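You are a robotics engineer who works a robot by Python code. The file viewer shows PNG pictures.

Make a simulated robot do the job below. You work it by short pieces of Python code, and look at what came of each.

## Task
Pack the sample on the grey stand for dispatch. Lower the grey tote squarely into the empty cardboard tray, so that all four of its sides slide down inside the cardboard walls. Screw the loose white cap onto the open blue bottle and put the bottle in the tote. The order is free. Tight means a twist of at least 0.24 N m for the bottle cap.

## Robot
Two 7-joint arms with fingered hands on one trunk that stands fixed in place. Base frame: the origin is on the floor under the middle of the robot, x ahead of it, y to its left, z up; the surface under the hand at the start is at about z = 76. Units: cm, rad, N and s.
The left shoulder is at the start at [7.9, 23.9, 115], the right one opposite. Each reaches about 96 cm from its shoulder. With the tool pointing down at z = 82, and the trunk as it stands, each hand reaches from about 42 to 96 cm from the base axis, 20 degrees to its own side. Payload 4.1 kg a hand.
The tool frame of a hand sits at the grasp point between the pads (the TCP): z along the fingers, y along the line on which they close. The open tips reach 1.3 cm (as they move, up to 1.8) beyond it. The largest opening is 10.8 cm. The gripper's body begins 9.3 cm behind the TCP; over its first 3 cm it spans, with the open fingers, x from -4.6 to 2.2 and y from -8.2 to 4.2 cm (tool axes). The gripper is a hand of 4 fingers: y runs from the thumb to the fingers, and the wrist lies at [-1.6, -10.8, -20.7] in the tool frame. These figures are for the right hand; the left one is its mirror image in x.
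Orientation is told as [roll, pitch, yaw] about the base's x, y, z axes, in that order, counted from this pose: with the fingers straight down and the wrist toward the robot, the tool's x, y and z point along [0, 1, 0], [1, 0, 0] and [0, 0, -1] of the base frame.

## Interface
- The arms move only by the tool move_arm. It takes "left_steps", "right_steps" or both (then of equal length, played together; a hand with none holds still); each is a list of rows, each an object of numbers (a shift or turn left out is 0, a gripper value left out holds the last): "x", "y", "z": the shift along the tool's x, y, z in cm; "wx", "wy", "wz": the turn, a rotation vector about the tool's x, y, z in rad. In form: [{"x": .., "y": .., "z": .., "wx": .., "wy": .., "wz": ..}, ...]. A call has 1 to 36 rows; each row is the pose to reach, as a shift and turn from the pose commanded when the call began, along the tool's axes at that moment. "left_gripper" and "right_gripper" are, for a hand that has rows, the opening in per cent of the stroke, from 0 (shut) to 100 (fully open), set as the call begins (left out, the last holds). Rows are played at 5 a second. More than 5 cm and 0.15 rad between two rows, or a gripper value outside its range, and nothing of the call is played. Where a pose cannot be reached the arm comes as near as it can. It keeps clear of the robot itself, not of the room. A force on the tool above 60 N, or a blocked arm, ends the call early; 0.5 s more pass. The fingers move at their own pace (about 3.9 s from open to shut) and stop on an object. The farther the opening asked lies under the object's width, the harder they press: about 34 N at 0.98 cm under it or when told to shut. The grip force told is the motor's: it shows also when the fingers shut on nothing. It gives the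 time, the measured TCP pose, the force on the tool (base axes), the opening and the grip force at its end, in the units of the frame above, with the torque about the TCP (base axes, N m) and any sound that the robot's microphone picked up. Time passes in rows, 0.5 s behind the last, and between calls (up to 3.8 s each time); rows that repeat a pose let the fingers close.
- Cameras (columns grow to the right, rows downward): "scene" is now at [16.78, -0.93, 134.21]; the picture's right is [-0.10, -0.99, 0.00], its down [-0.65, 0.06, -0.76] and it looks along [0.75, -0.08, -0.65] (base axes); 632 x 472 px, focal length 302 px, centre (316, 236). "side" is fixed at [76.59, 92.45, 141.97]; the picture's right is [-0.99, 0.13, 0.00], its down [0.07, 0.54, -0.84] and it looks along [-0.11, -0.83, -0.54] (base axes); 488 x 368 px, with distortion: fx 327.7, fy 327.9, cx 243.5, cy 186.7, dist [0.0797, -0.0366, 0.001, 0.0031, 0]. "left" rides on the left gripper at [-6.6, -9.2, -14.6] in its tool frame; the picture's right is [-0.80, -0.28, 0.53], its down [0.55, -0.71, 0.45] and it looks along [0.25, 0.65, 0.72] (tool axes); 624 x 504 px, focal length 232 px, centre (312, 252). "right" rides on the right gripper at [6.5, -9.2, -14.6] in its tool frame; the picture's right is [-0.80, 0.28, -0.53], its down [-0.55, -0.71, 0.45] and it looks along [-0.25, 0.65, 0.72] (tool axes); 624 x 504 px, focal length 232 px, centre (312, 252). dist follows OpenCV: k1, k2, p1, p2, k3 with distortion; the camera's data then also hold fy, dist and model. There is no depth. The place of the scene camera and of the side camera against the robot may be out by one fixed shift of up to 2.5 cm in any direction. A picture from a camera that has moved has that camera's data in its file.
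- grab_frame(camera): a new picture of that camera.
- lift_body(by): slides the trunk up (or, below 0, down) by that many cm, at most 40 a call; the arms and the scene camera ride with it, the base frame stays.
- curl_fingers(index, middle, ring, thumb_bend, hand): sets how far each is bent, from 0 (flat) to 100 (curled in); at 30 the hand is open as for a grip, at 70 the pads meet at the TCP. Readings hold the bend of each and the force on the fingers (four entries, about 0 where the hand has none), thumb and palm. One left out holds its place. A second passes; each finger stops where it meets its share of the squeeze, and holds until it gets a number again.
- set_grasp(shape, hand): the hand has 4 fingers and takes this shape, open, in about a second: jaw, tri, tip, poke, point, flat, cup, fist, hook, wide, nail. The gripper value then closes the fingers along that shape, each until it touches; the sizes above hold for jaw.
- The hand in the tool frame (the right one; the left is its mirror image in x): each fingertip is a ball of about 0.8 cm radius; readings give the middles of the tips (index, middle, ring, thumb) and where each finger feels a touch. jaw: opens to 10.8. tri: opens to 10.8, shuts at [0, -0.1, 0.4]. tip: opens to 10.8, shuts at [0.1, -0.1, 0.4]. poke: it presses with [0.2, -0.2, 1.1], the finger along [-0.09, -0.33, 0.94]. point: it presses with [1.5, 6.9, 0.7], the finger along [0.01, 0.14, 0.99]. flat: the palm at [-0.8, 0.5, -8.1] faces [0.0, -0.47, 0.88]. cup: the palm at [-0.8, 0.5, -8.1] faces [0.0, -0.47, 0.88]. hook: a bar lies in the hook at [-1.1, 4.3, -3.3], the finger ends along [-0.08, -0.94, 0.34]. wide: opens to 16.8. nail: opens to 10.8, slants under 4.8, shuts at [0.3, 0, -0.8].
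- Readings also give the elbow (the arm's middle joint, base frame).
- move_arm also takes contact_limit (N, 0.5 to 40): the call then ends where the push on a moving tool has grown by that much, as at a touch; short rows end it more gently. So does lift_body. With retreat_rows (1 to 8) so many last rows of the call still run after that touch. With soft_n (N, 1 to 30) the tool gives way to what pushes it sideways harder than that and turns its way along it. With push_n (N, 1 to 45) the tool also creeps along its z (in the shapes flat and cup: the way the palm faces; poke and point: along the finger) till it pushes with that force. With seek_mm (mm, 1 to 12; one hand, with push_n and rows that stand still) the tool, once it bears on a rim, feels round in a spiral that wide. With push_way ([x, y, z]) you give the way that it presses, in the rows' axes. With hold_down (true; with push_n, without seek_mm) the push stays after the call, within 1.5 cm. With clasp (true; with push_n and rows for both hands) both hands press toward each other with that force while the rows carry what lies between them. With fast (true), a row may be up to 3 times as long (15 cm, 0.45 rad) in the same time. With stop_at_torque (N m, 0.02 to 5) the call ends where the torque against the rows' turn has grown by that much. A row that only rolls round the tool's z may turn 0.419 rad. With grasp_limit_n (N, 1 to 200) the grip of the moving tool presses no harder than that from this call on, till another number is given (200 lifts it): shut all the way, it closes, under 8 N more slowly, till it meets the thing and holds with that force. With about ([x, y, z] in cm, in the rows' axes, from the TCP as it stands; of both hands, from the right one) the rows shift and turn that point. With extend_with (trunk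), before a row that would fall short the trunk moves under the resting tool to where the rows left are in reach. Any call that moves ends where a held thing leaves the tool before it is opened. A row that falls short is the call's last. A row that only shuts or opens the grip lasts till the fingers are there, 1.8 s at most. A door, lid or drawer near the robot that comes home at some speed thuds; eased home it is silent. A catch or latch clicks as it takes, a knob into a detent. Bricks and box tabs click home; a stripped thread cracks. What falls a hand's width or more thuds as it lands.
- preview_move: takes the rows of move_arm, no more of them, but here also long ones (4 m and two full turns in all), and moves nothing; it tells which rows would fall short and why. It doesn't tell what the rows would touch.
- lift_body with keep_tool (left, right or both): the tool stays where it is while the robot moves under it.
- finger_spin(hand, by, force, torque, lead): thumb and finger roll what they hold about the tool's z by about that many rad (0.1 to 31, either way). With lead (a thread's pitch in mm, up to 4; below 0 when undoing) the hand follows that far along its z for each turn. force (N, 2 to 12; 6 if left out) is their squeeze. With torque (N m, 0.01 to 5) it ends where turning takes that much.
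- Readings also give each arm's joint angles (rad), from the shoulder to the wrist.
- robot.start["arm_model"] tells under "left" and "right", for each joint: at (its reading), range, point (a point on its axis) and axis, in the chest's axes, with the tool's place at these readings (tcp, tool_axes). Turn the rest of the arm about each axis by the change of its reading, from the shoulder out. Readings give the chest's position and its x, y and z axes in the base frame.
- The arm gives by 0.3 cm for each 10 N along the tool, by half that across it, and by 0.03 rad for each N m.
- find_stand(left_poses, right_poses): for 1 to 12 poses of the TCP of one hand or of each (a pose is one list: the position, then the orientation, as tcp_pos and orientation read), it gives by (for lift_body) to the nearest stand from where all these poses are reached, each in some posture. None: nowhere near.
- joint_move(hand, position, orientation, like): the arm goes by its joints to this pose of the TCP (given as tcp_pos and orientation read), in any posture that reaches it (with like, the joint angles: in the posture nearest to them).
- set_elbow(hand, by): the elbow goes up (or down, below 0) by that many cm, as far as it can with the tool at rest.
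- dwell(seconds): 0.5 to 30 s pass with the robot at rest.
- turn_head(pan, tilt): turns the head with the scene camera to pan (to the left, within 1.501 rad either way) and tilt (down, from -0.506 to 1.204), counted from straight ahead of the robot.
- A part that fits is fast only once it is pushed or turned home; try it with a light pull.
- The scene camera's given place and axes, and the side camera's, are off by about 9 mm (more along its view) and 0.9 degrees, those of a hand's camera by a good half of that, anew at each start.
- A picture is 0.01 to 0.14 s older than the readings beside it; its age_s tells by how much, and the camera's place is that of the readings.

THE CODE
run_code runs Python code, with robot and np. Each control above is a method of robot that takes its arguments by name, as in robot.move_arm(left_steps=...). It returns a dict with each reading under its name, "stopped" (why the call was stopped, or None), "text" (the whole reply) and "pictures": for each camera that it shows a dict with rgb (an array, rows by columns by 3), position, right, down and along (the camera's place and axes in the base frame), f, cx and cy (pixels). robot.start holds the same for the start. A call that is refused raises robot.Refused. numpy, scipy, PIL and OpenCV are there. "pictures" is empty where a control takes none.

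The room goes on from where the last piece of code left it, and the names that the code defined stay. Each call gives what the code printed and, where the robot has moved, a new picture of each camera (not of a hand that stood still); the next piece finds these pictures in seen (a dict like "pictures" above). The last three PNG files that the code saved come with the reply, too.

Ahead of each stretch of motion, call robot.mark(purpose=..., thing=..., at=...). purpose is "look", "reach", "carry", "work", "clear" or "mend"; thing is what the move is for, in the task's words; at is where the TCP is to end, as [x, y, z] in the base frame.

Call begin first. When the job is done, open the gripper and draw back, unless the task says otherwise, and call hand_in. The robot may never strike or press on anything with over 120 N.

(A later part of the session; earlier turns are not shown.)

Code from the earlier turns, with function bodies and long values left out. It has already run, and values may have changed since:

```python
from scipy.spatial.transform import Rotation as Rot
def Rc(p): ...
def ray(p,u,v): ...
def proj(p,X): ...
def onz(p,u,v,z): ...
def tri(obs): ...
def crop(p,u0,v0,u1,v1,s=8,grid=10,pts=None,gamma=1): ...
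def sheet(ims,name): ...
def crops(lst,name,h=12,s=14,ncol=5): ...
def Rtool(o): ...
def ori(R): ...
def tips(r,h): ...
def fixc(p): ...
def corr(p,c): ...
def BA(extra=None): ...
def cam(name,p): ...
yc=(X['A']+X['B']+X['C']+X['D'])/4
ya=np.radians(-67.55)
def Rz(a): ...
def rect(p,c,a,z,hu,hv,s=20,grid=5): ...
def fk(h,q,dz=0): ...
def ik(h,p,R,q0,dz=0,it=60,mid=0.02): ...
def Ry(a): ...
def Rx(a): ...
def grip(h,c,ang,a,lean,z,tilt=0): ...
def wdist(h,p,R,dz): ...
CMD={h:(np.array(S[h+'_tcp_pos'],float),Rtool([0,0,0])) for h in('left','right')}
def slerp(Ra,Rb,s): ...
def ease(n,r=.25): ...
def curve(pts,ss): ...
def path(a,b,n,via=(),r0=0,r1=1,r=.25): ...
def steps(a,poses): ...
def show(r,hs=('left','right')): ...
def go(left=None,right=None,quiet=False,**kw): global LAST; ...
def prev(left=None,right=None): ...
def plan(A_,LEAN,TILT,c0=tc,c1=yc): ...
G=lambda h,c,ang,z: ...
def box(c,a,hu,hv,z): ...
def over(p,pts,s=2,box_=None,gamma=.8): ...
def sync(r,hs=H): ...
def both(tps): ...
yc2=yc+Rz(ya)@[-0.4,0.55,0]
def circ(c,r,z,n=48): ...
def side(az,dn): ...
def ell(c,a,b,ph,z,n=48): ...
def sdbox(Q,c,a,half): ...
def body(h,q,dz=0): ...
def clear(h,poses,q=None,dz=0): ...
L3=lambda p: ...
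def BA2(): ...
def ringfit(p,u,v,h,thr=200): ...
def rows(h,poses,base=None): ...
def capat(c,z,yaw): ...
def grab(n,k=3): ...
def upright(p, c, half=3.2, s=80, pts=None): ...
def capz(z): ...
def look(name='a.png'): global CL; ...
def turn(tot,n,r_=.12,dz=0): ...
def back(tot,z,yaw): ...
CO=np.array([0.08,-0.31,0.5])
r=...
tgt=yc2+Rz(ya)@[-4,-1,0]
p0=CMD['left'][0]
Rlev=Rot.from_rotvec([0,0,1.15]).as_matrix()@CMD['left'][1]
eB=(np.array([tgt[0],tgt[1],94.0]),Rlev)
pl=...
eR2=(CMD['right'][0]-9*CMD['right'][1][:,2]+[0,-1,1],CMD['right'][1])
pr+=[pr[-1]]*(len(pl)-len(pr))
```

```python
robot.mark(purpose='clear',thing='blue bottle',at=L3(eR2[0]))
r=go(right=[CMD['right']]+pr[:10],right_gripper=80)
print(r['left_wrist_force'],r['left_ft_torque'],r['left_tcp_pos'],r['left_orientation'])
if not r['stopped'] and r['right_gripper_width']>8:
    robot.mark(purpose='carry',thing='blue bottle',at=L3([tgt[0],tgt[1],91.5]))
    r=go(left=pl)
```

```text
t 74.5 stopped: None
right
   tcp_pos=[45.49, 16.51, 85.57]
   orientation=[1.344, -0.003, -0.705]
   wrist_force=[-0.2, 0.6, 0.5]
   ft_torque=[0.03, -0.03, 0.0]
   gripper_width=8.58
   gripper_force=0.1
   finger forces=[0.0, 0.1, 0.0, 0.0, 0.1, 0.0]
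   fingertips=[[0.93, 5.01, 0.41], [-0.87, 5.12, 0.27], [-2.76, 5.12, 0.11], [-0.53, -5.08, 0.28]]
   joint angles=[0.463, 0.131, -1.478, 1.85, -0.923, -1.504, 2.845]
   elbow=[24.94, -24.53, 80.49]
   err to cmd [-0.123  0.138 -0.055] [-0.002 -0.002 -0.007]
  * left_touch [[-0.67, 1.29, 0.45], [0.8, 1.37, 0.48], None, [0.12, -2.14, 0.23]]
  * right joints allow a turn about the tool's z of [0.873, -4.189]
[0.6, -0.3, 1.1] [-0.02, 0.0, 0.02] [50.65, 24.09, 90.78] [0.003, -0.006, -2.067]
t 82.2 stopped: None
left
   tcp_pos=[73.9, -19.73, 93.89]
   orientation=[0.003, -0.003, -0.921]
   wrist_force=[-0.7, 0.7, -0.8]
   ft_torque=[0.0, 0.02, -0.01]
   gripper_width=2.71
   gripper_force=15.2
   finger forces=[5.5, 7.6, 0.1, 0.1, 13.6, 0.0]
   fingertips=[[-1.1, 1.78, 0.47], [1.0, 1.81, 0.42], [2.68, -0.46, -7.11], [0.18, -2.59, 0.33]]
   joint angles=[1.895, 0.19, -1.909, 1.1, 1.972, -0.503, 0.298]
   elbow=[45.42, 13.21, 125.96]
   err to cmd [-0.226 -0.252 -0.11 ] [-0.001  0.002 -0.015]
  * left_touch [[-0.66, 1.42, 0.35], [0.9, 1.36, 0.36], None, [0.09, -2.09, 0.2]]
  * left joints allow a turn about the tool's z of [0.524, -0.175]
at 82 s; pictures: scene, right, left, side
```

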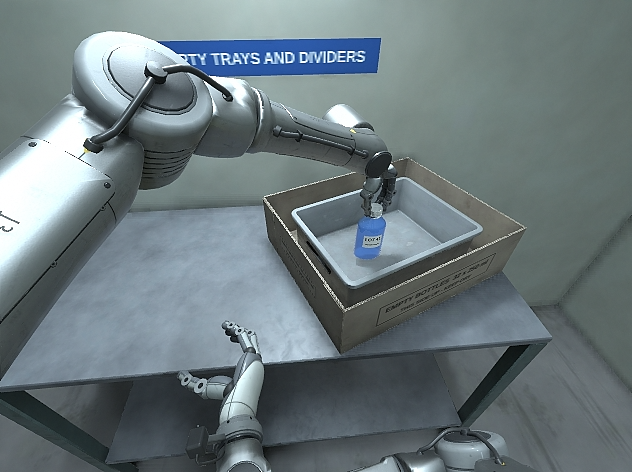

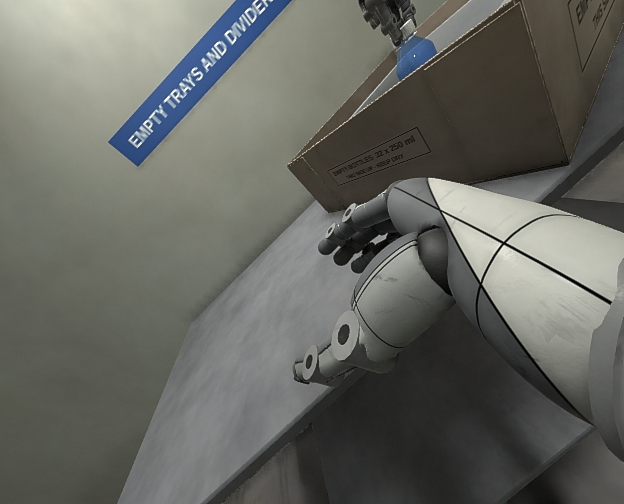

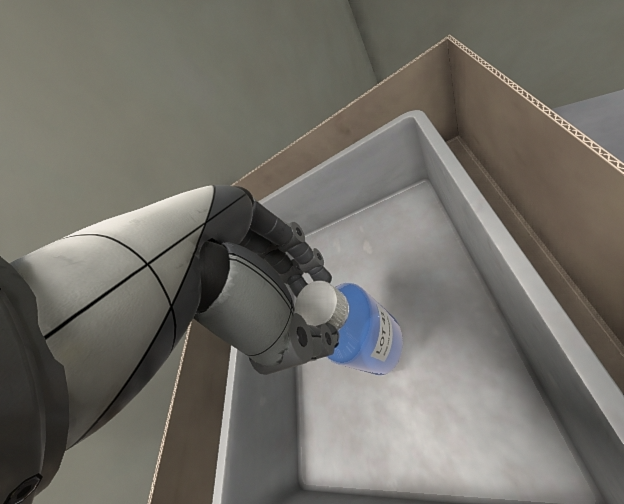

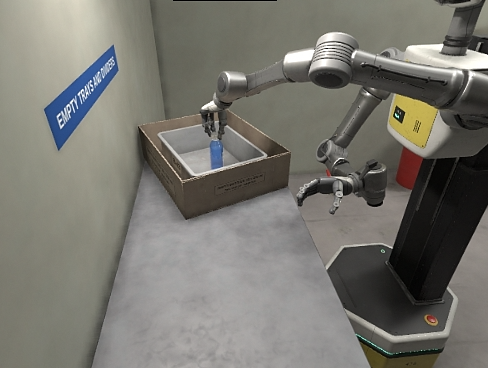

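```python
CMD['left']=(np.array(r['left_tcp_pos']),Rtool(r['left_orientation']))
p,R=CMD['left']
pl=[(p-[0,0,d],R) for d in [.45,.9,1.35,1.7]+list(np.arange(1.9,3.2,.17))]
pv=prev(left=pl)
if 'every row is in reach' in pv['text']:
    r=go(left=pl,contact_limit=3)
    CL={n:grab(n,2) for n in('side','scene')};c=np.array(r['left_tcp_pos'])+R@CO
    M=np.vstack([circ(c,1.87,r['left_tcp_pos'][2]+.28,16),ell(c,3.4,2.5,.8+1.15,r['left_tcp_pos'][2]-14.7,24)])
    sheet([upright(CL[n],[c[0],c[1],85],10,38,M) for n in CL],'a.png')
```

```text
every row is in reach
left fingertips at the last pose, as now bent (base frame): [[73.9, -21.8, 90.3], [75.6, -20.5, 90.5], [75.5, -17.7, 98.0], [72.3, -17.5, 90.5]]
t 84.8 stopped: stopped in row 11 (left hand): the force on the tool changed by as much as was asked; the commanded pose now lies on the row's line, as far along as the tool got
left
   tcp_pos=[73.82, -19.75, 91.65]
   orientation=[0.003, -0.001, -0.921]
   wrist_force=[-0.2, -0.8, 0.4]
   ft_torque=[-0.03, -0.04, -0.01]
   gripper_width=2.76
   gripper_force=18.8
   finger forces=[7.6, 8.8, 0.0, 0.0, 16.8, 0.0]
   fingertips=[[-1.12, 1.66, 0.46], [1.0, 1.81, 0.42], [2.68, -0.46, -7.11], [0.28, -2.6, 0.27]]
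   joint angles=[1.88, 0.173, -1.951, 1.101, 1.974, -0.459, 0.309]
   elbow=[45.12, 12.47, 125.14]
   err to cmd [0. 0. 0.] [0. 0. 0.]
  * left_touch [[-0.76, 1.32, 0.44], [0.84, 1.29, 0.37], None, [0.19, -2.06, 0.25]]
  * left joints allow a turn about the tool's z of [0.524, -0.175]
  * stopped in row 11 (left hand) the force on the tool changed by as much as was asked; the commanded pose now lies on the row's line, as far along as the tool got
at 85 s; pictures: scene, left, side, a.png
```

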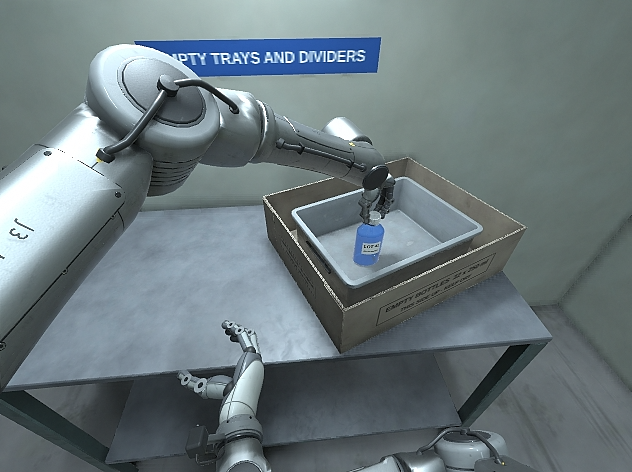

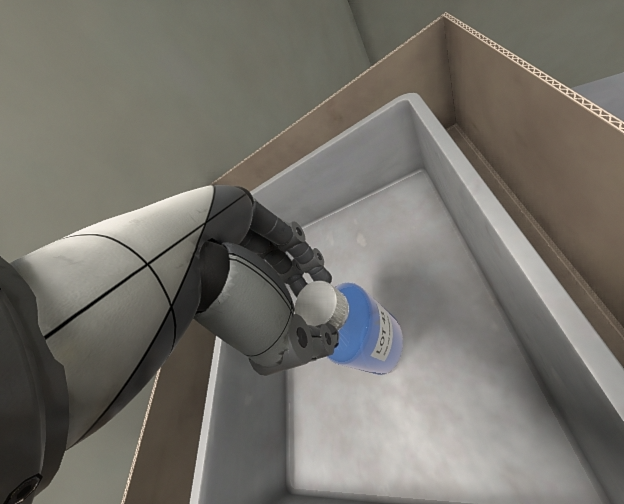

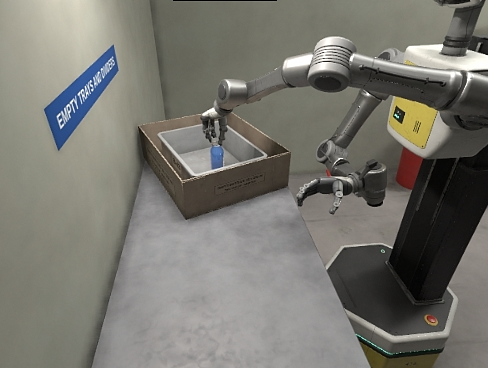

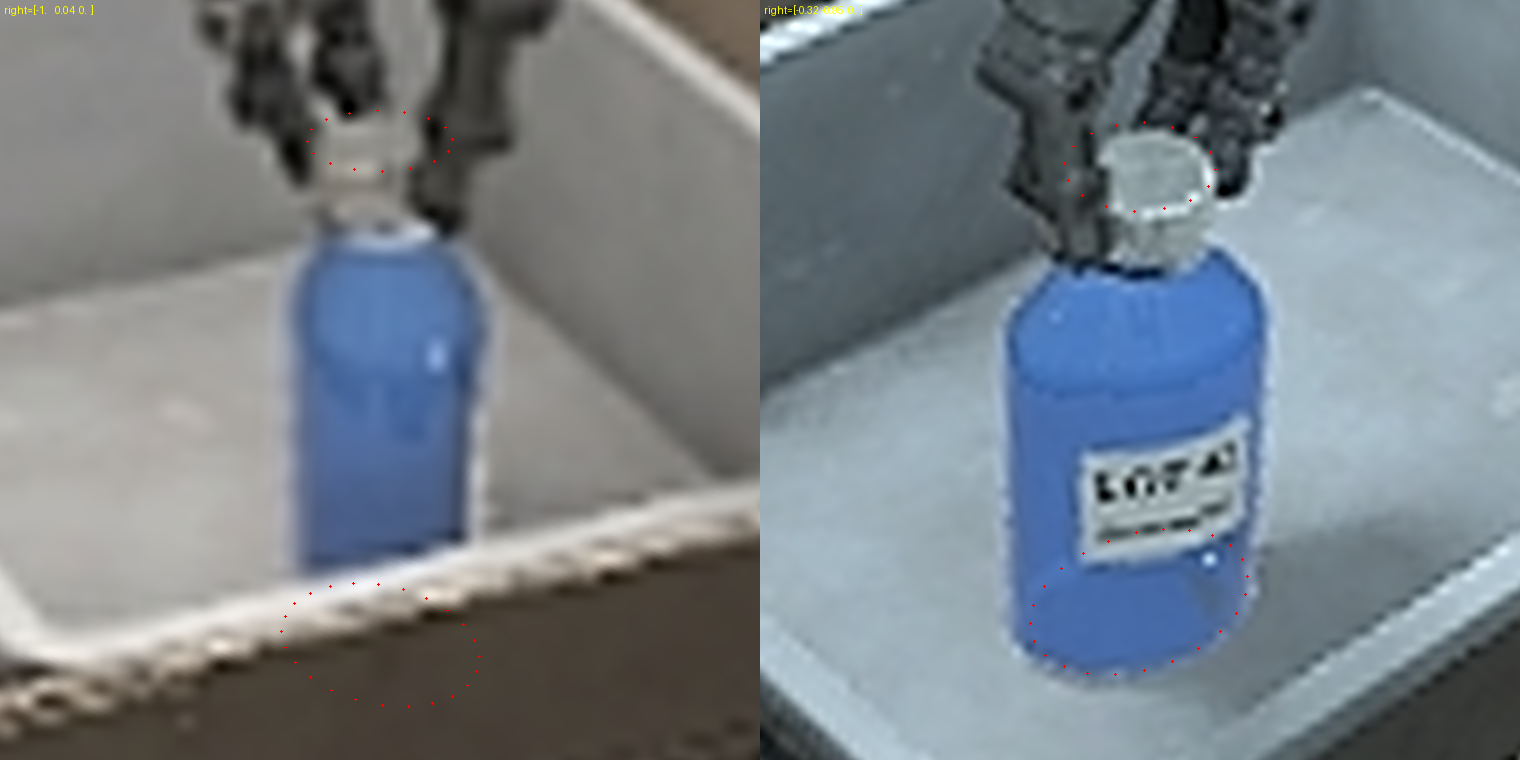

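```python
p,R=CMD['left'];eH=(np.array([63,4,110.]),Rtool([0,0,-0.7]))
robot.mark(purpose='clear',thing='blue bottle',at=L3(eH[0]))
r=go(left=[(p,R)],left_gripper=60,quiet=True);print(r['left_gripper_width'],r['left_tcp_pos'],r['left_finger forces'],r['stopped'])
pl=path(CMD['left'],eH,18,via=[p+[0,0,16]],r=.3,r0=.25)
pv=prev(left=pl)
if r['left_gripper_width']>5.5 and 'every row is in reach' in pv['text']:
    r=go(left=pl,left_gripper=100)
    CL={n:grab(n,2) for n in('side','scene','right')}
    M=np.vstack([box(yc2,ya,20,15,88.35),box(yc,ya,25.15,20.7,90.88)])
    sheet([over(CL['scene'],M,4,(255,145,535,360)),over(CL['side'],M,4,(125,90,310,230))],'a.png')
    sheet([upright(CL[n],[c[0],c[1],89],5,55) for n in CL],'b.png')
```

```text
6.52 [73.82, -19.76, 91.63] [0.1, 0.1, 0.1, 0.1, 0.1, 0.1] None
every row is in reach
left fingertips at the last pose, as now bent (base frame): [[65.2, 0.7, 109.3], [66.4, 2.2, 109.4], [63.8, 6.5, 115.8], [59.7, 7.0, 109.5]]
t 91.0 stopped: None
left
   tcp_pos=[62.64, 4.06, 109.76]
   orientation=[0.002, 0.001, -0.697]
   wrist_force=[0.7, -0.1, 0.2]
   ft_torque=[0.0, -0.02, 0.0]
   gripper_width=10.49
   gripper_force=0.1
   finger forces=[0.0, 0.0, 0.0, 0.1, 0.1, 0.0]
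   fingertips=[[-0.96, 6.23, 0.44], [0.89, 6.23, 0.49], [2.7, -0.73, -5.99], [0.69, -6.07, 0.13]]
   joint angles=[2.484, 0.782, -2.363, 2.011, 1.894, -0.246, 0.717]
   elbow=[31.24, 30.11, 148.2]
   err to cmd [-0.36  0.06 -0.24] [ 0.002 -0.001  0.003]
  * left joints allow a turn about the tool's z of [3.142, 0.0]
at 91 s; pictures: scene, left, side, a.png, b.png
```

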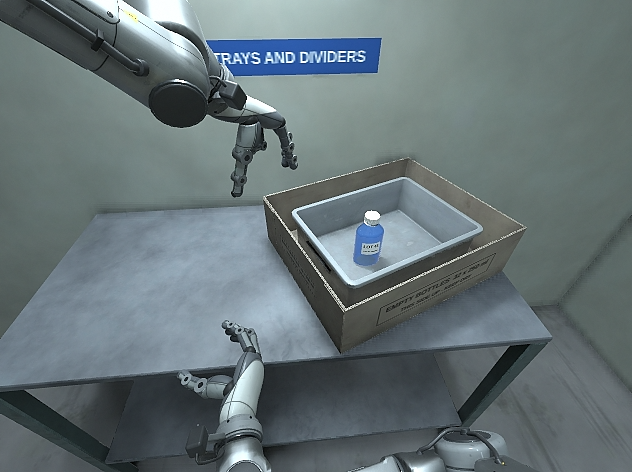

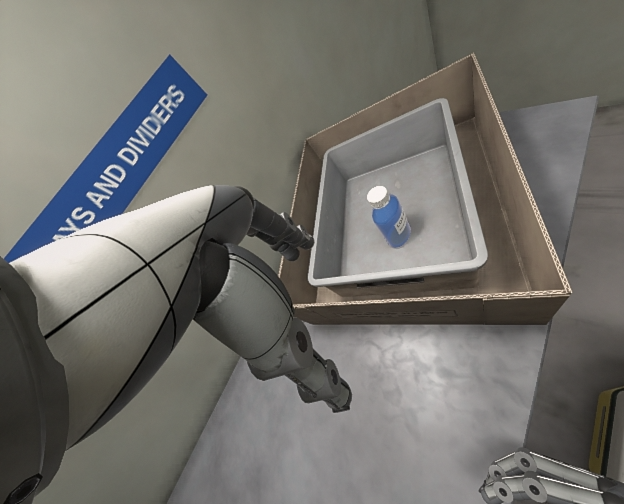

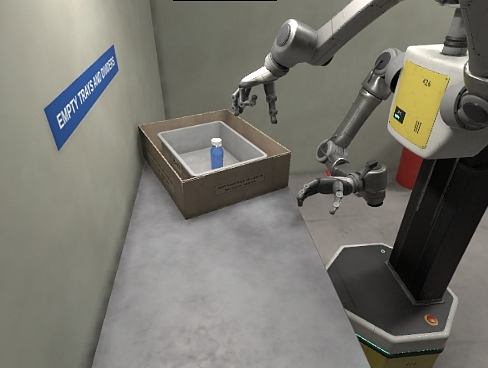

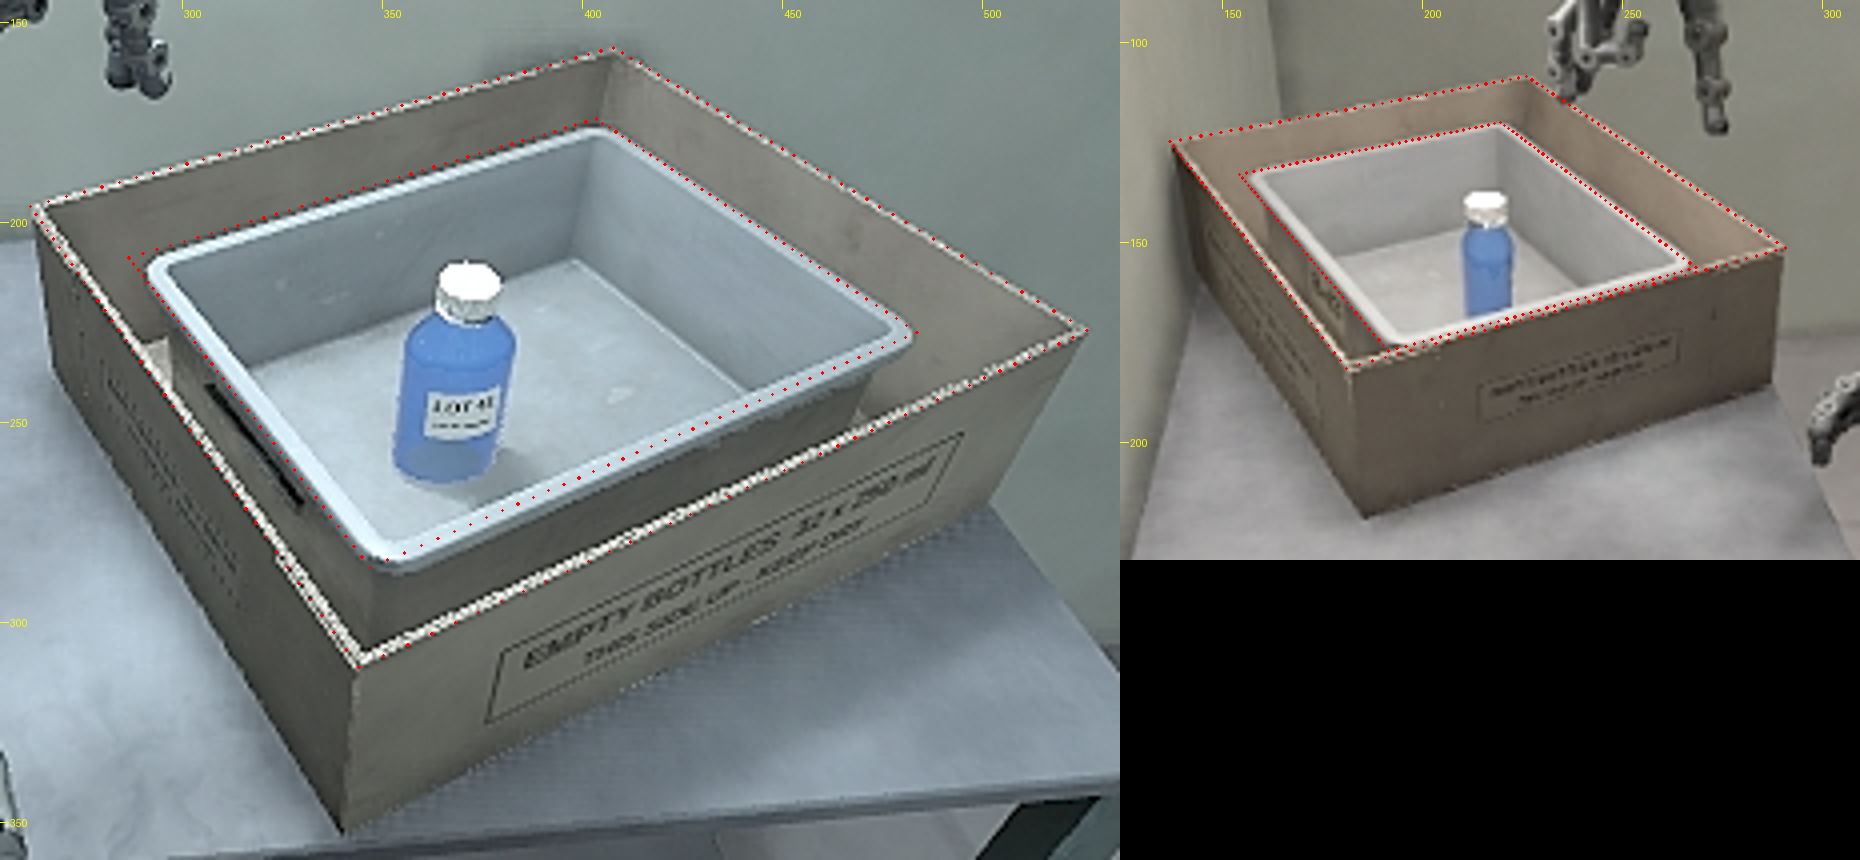

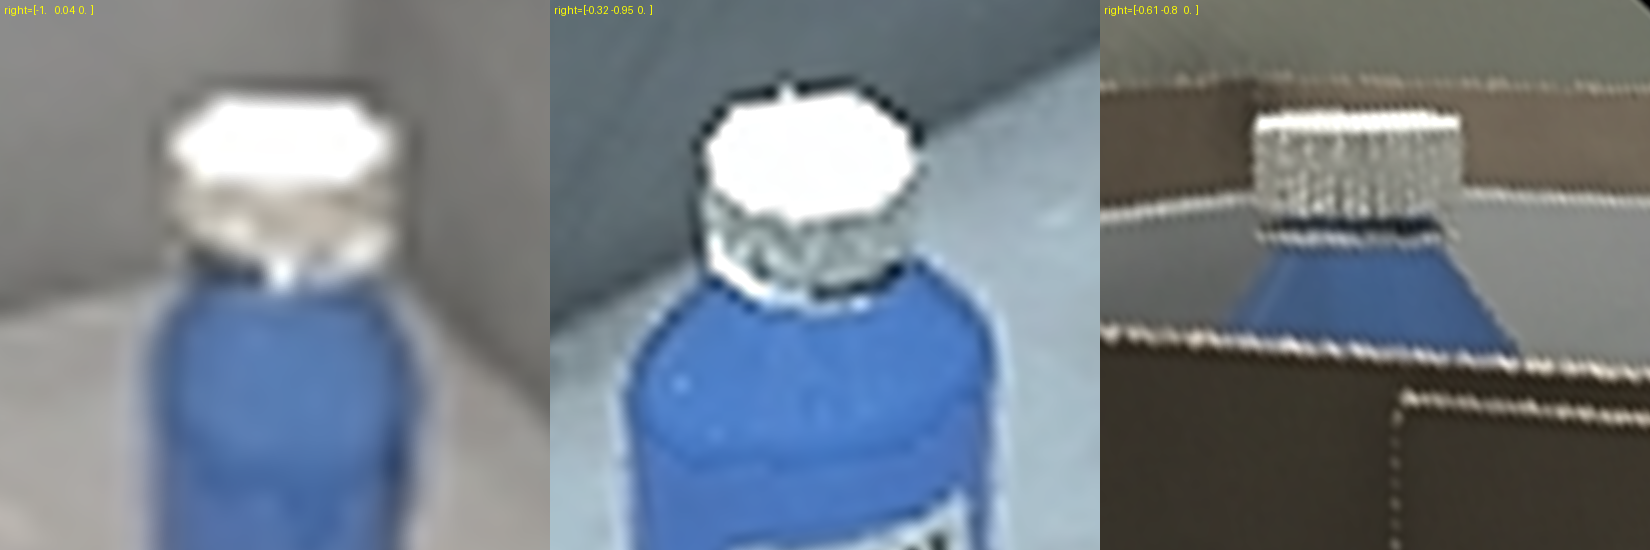

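Request:
hand_in()

```text
Handed in.
```

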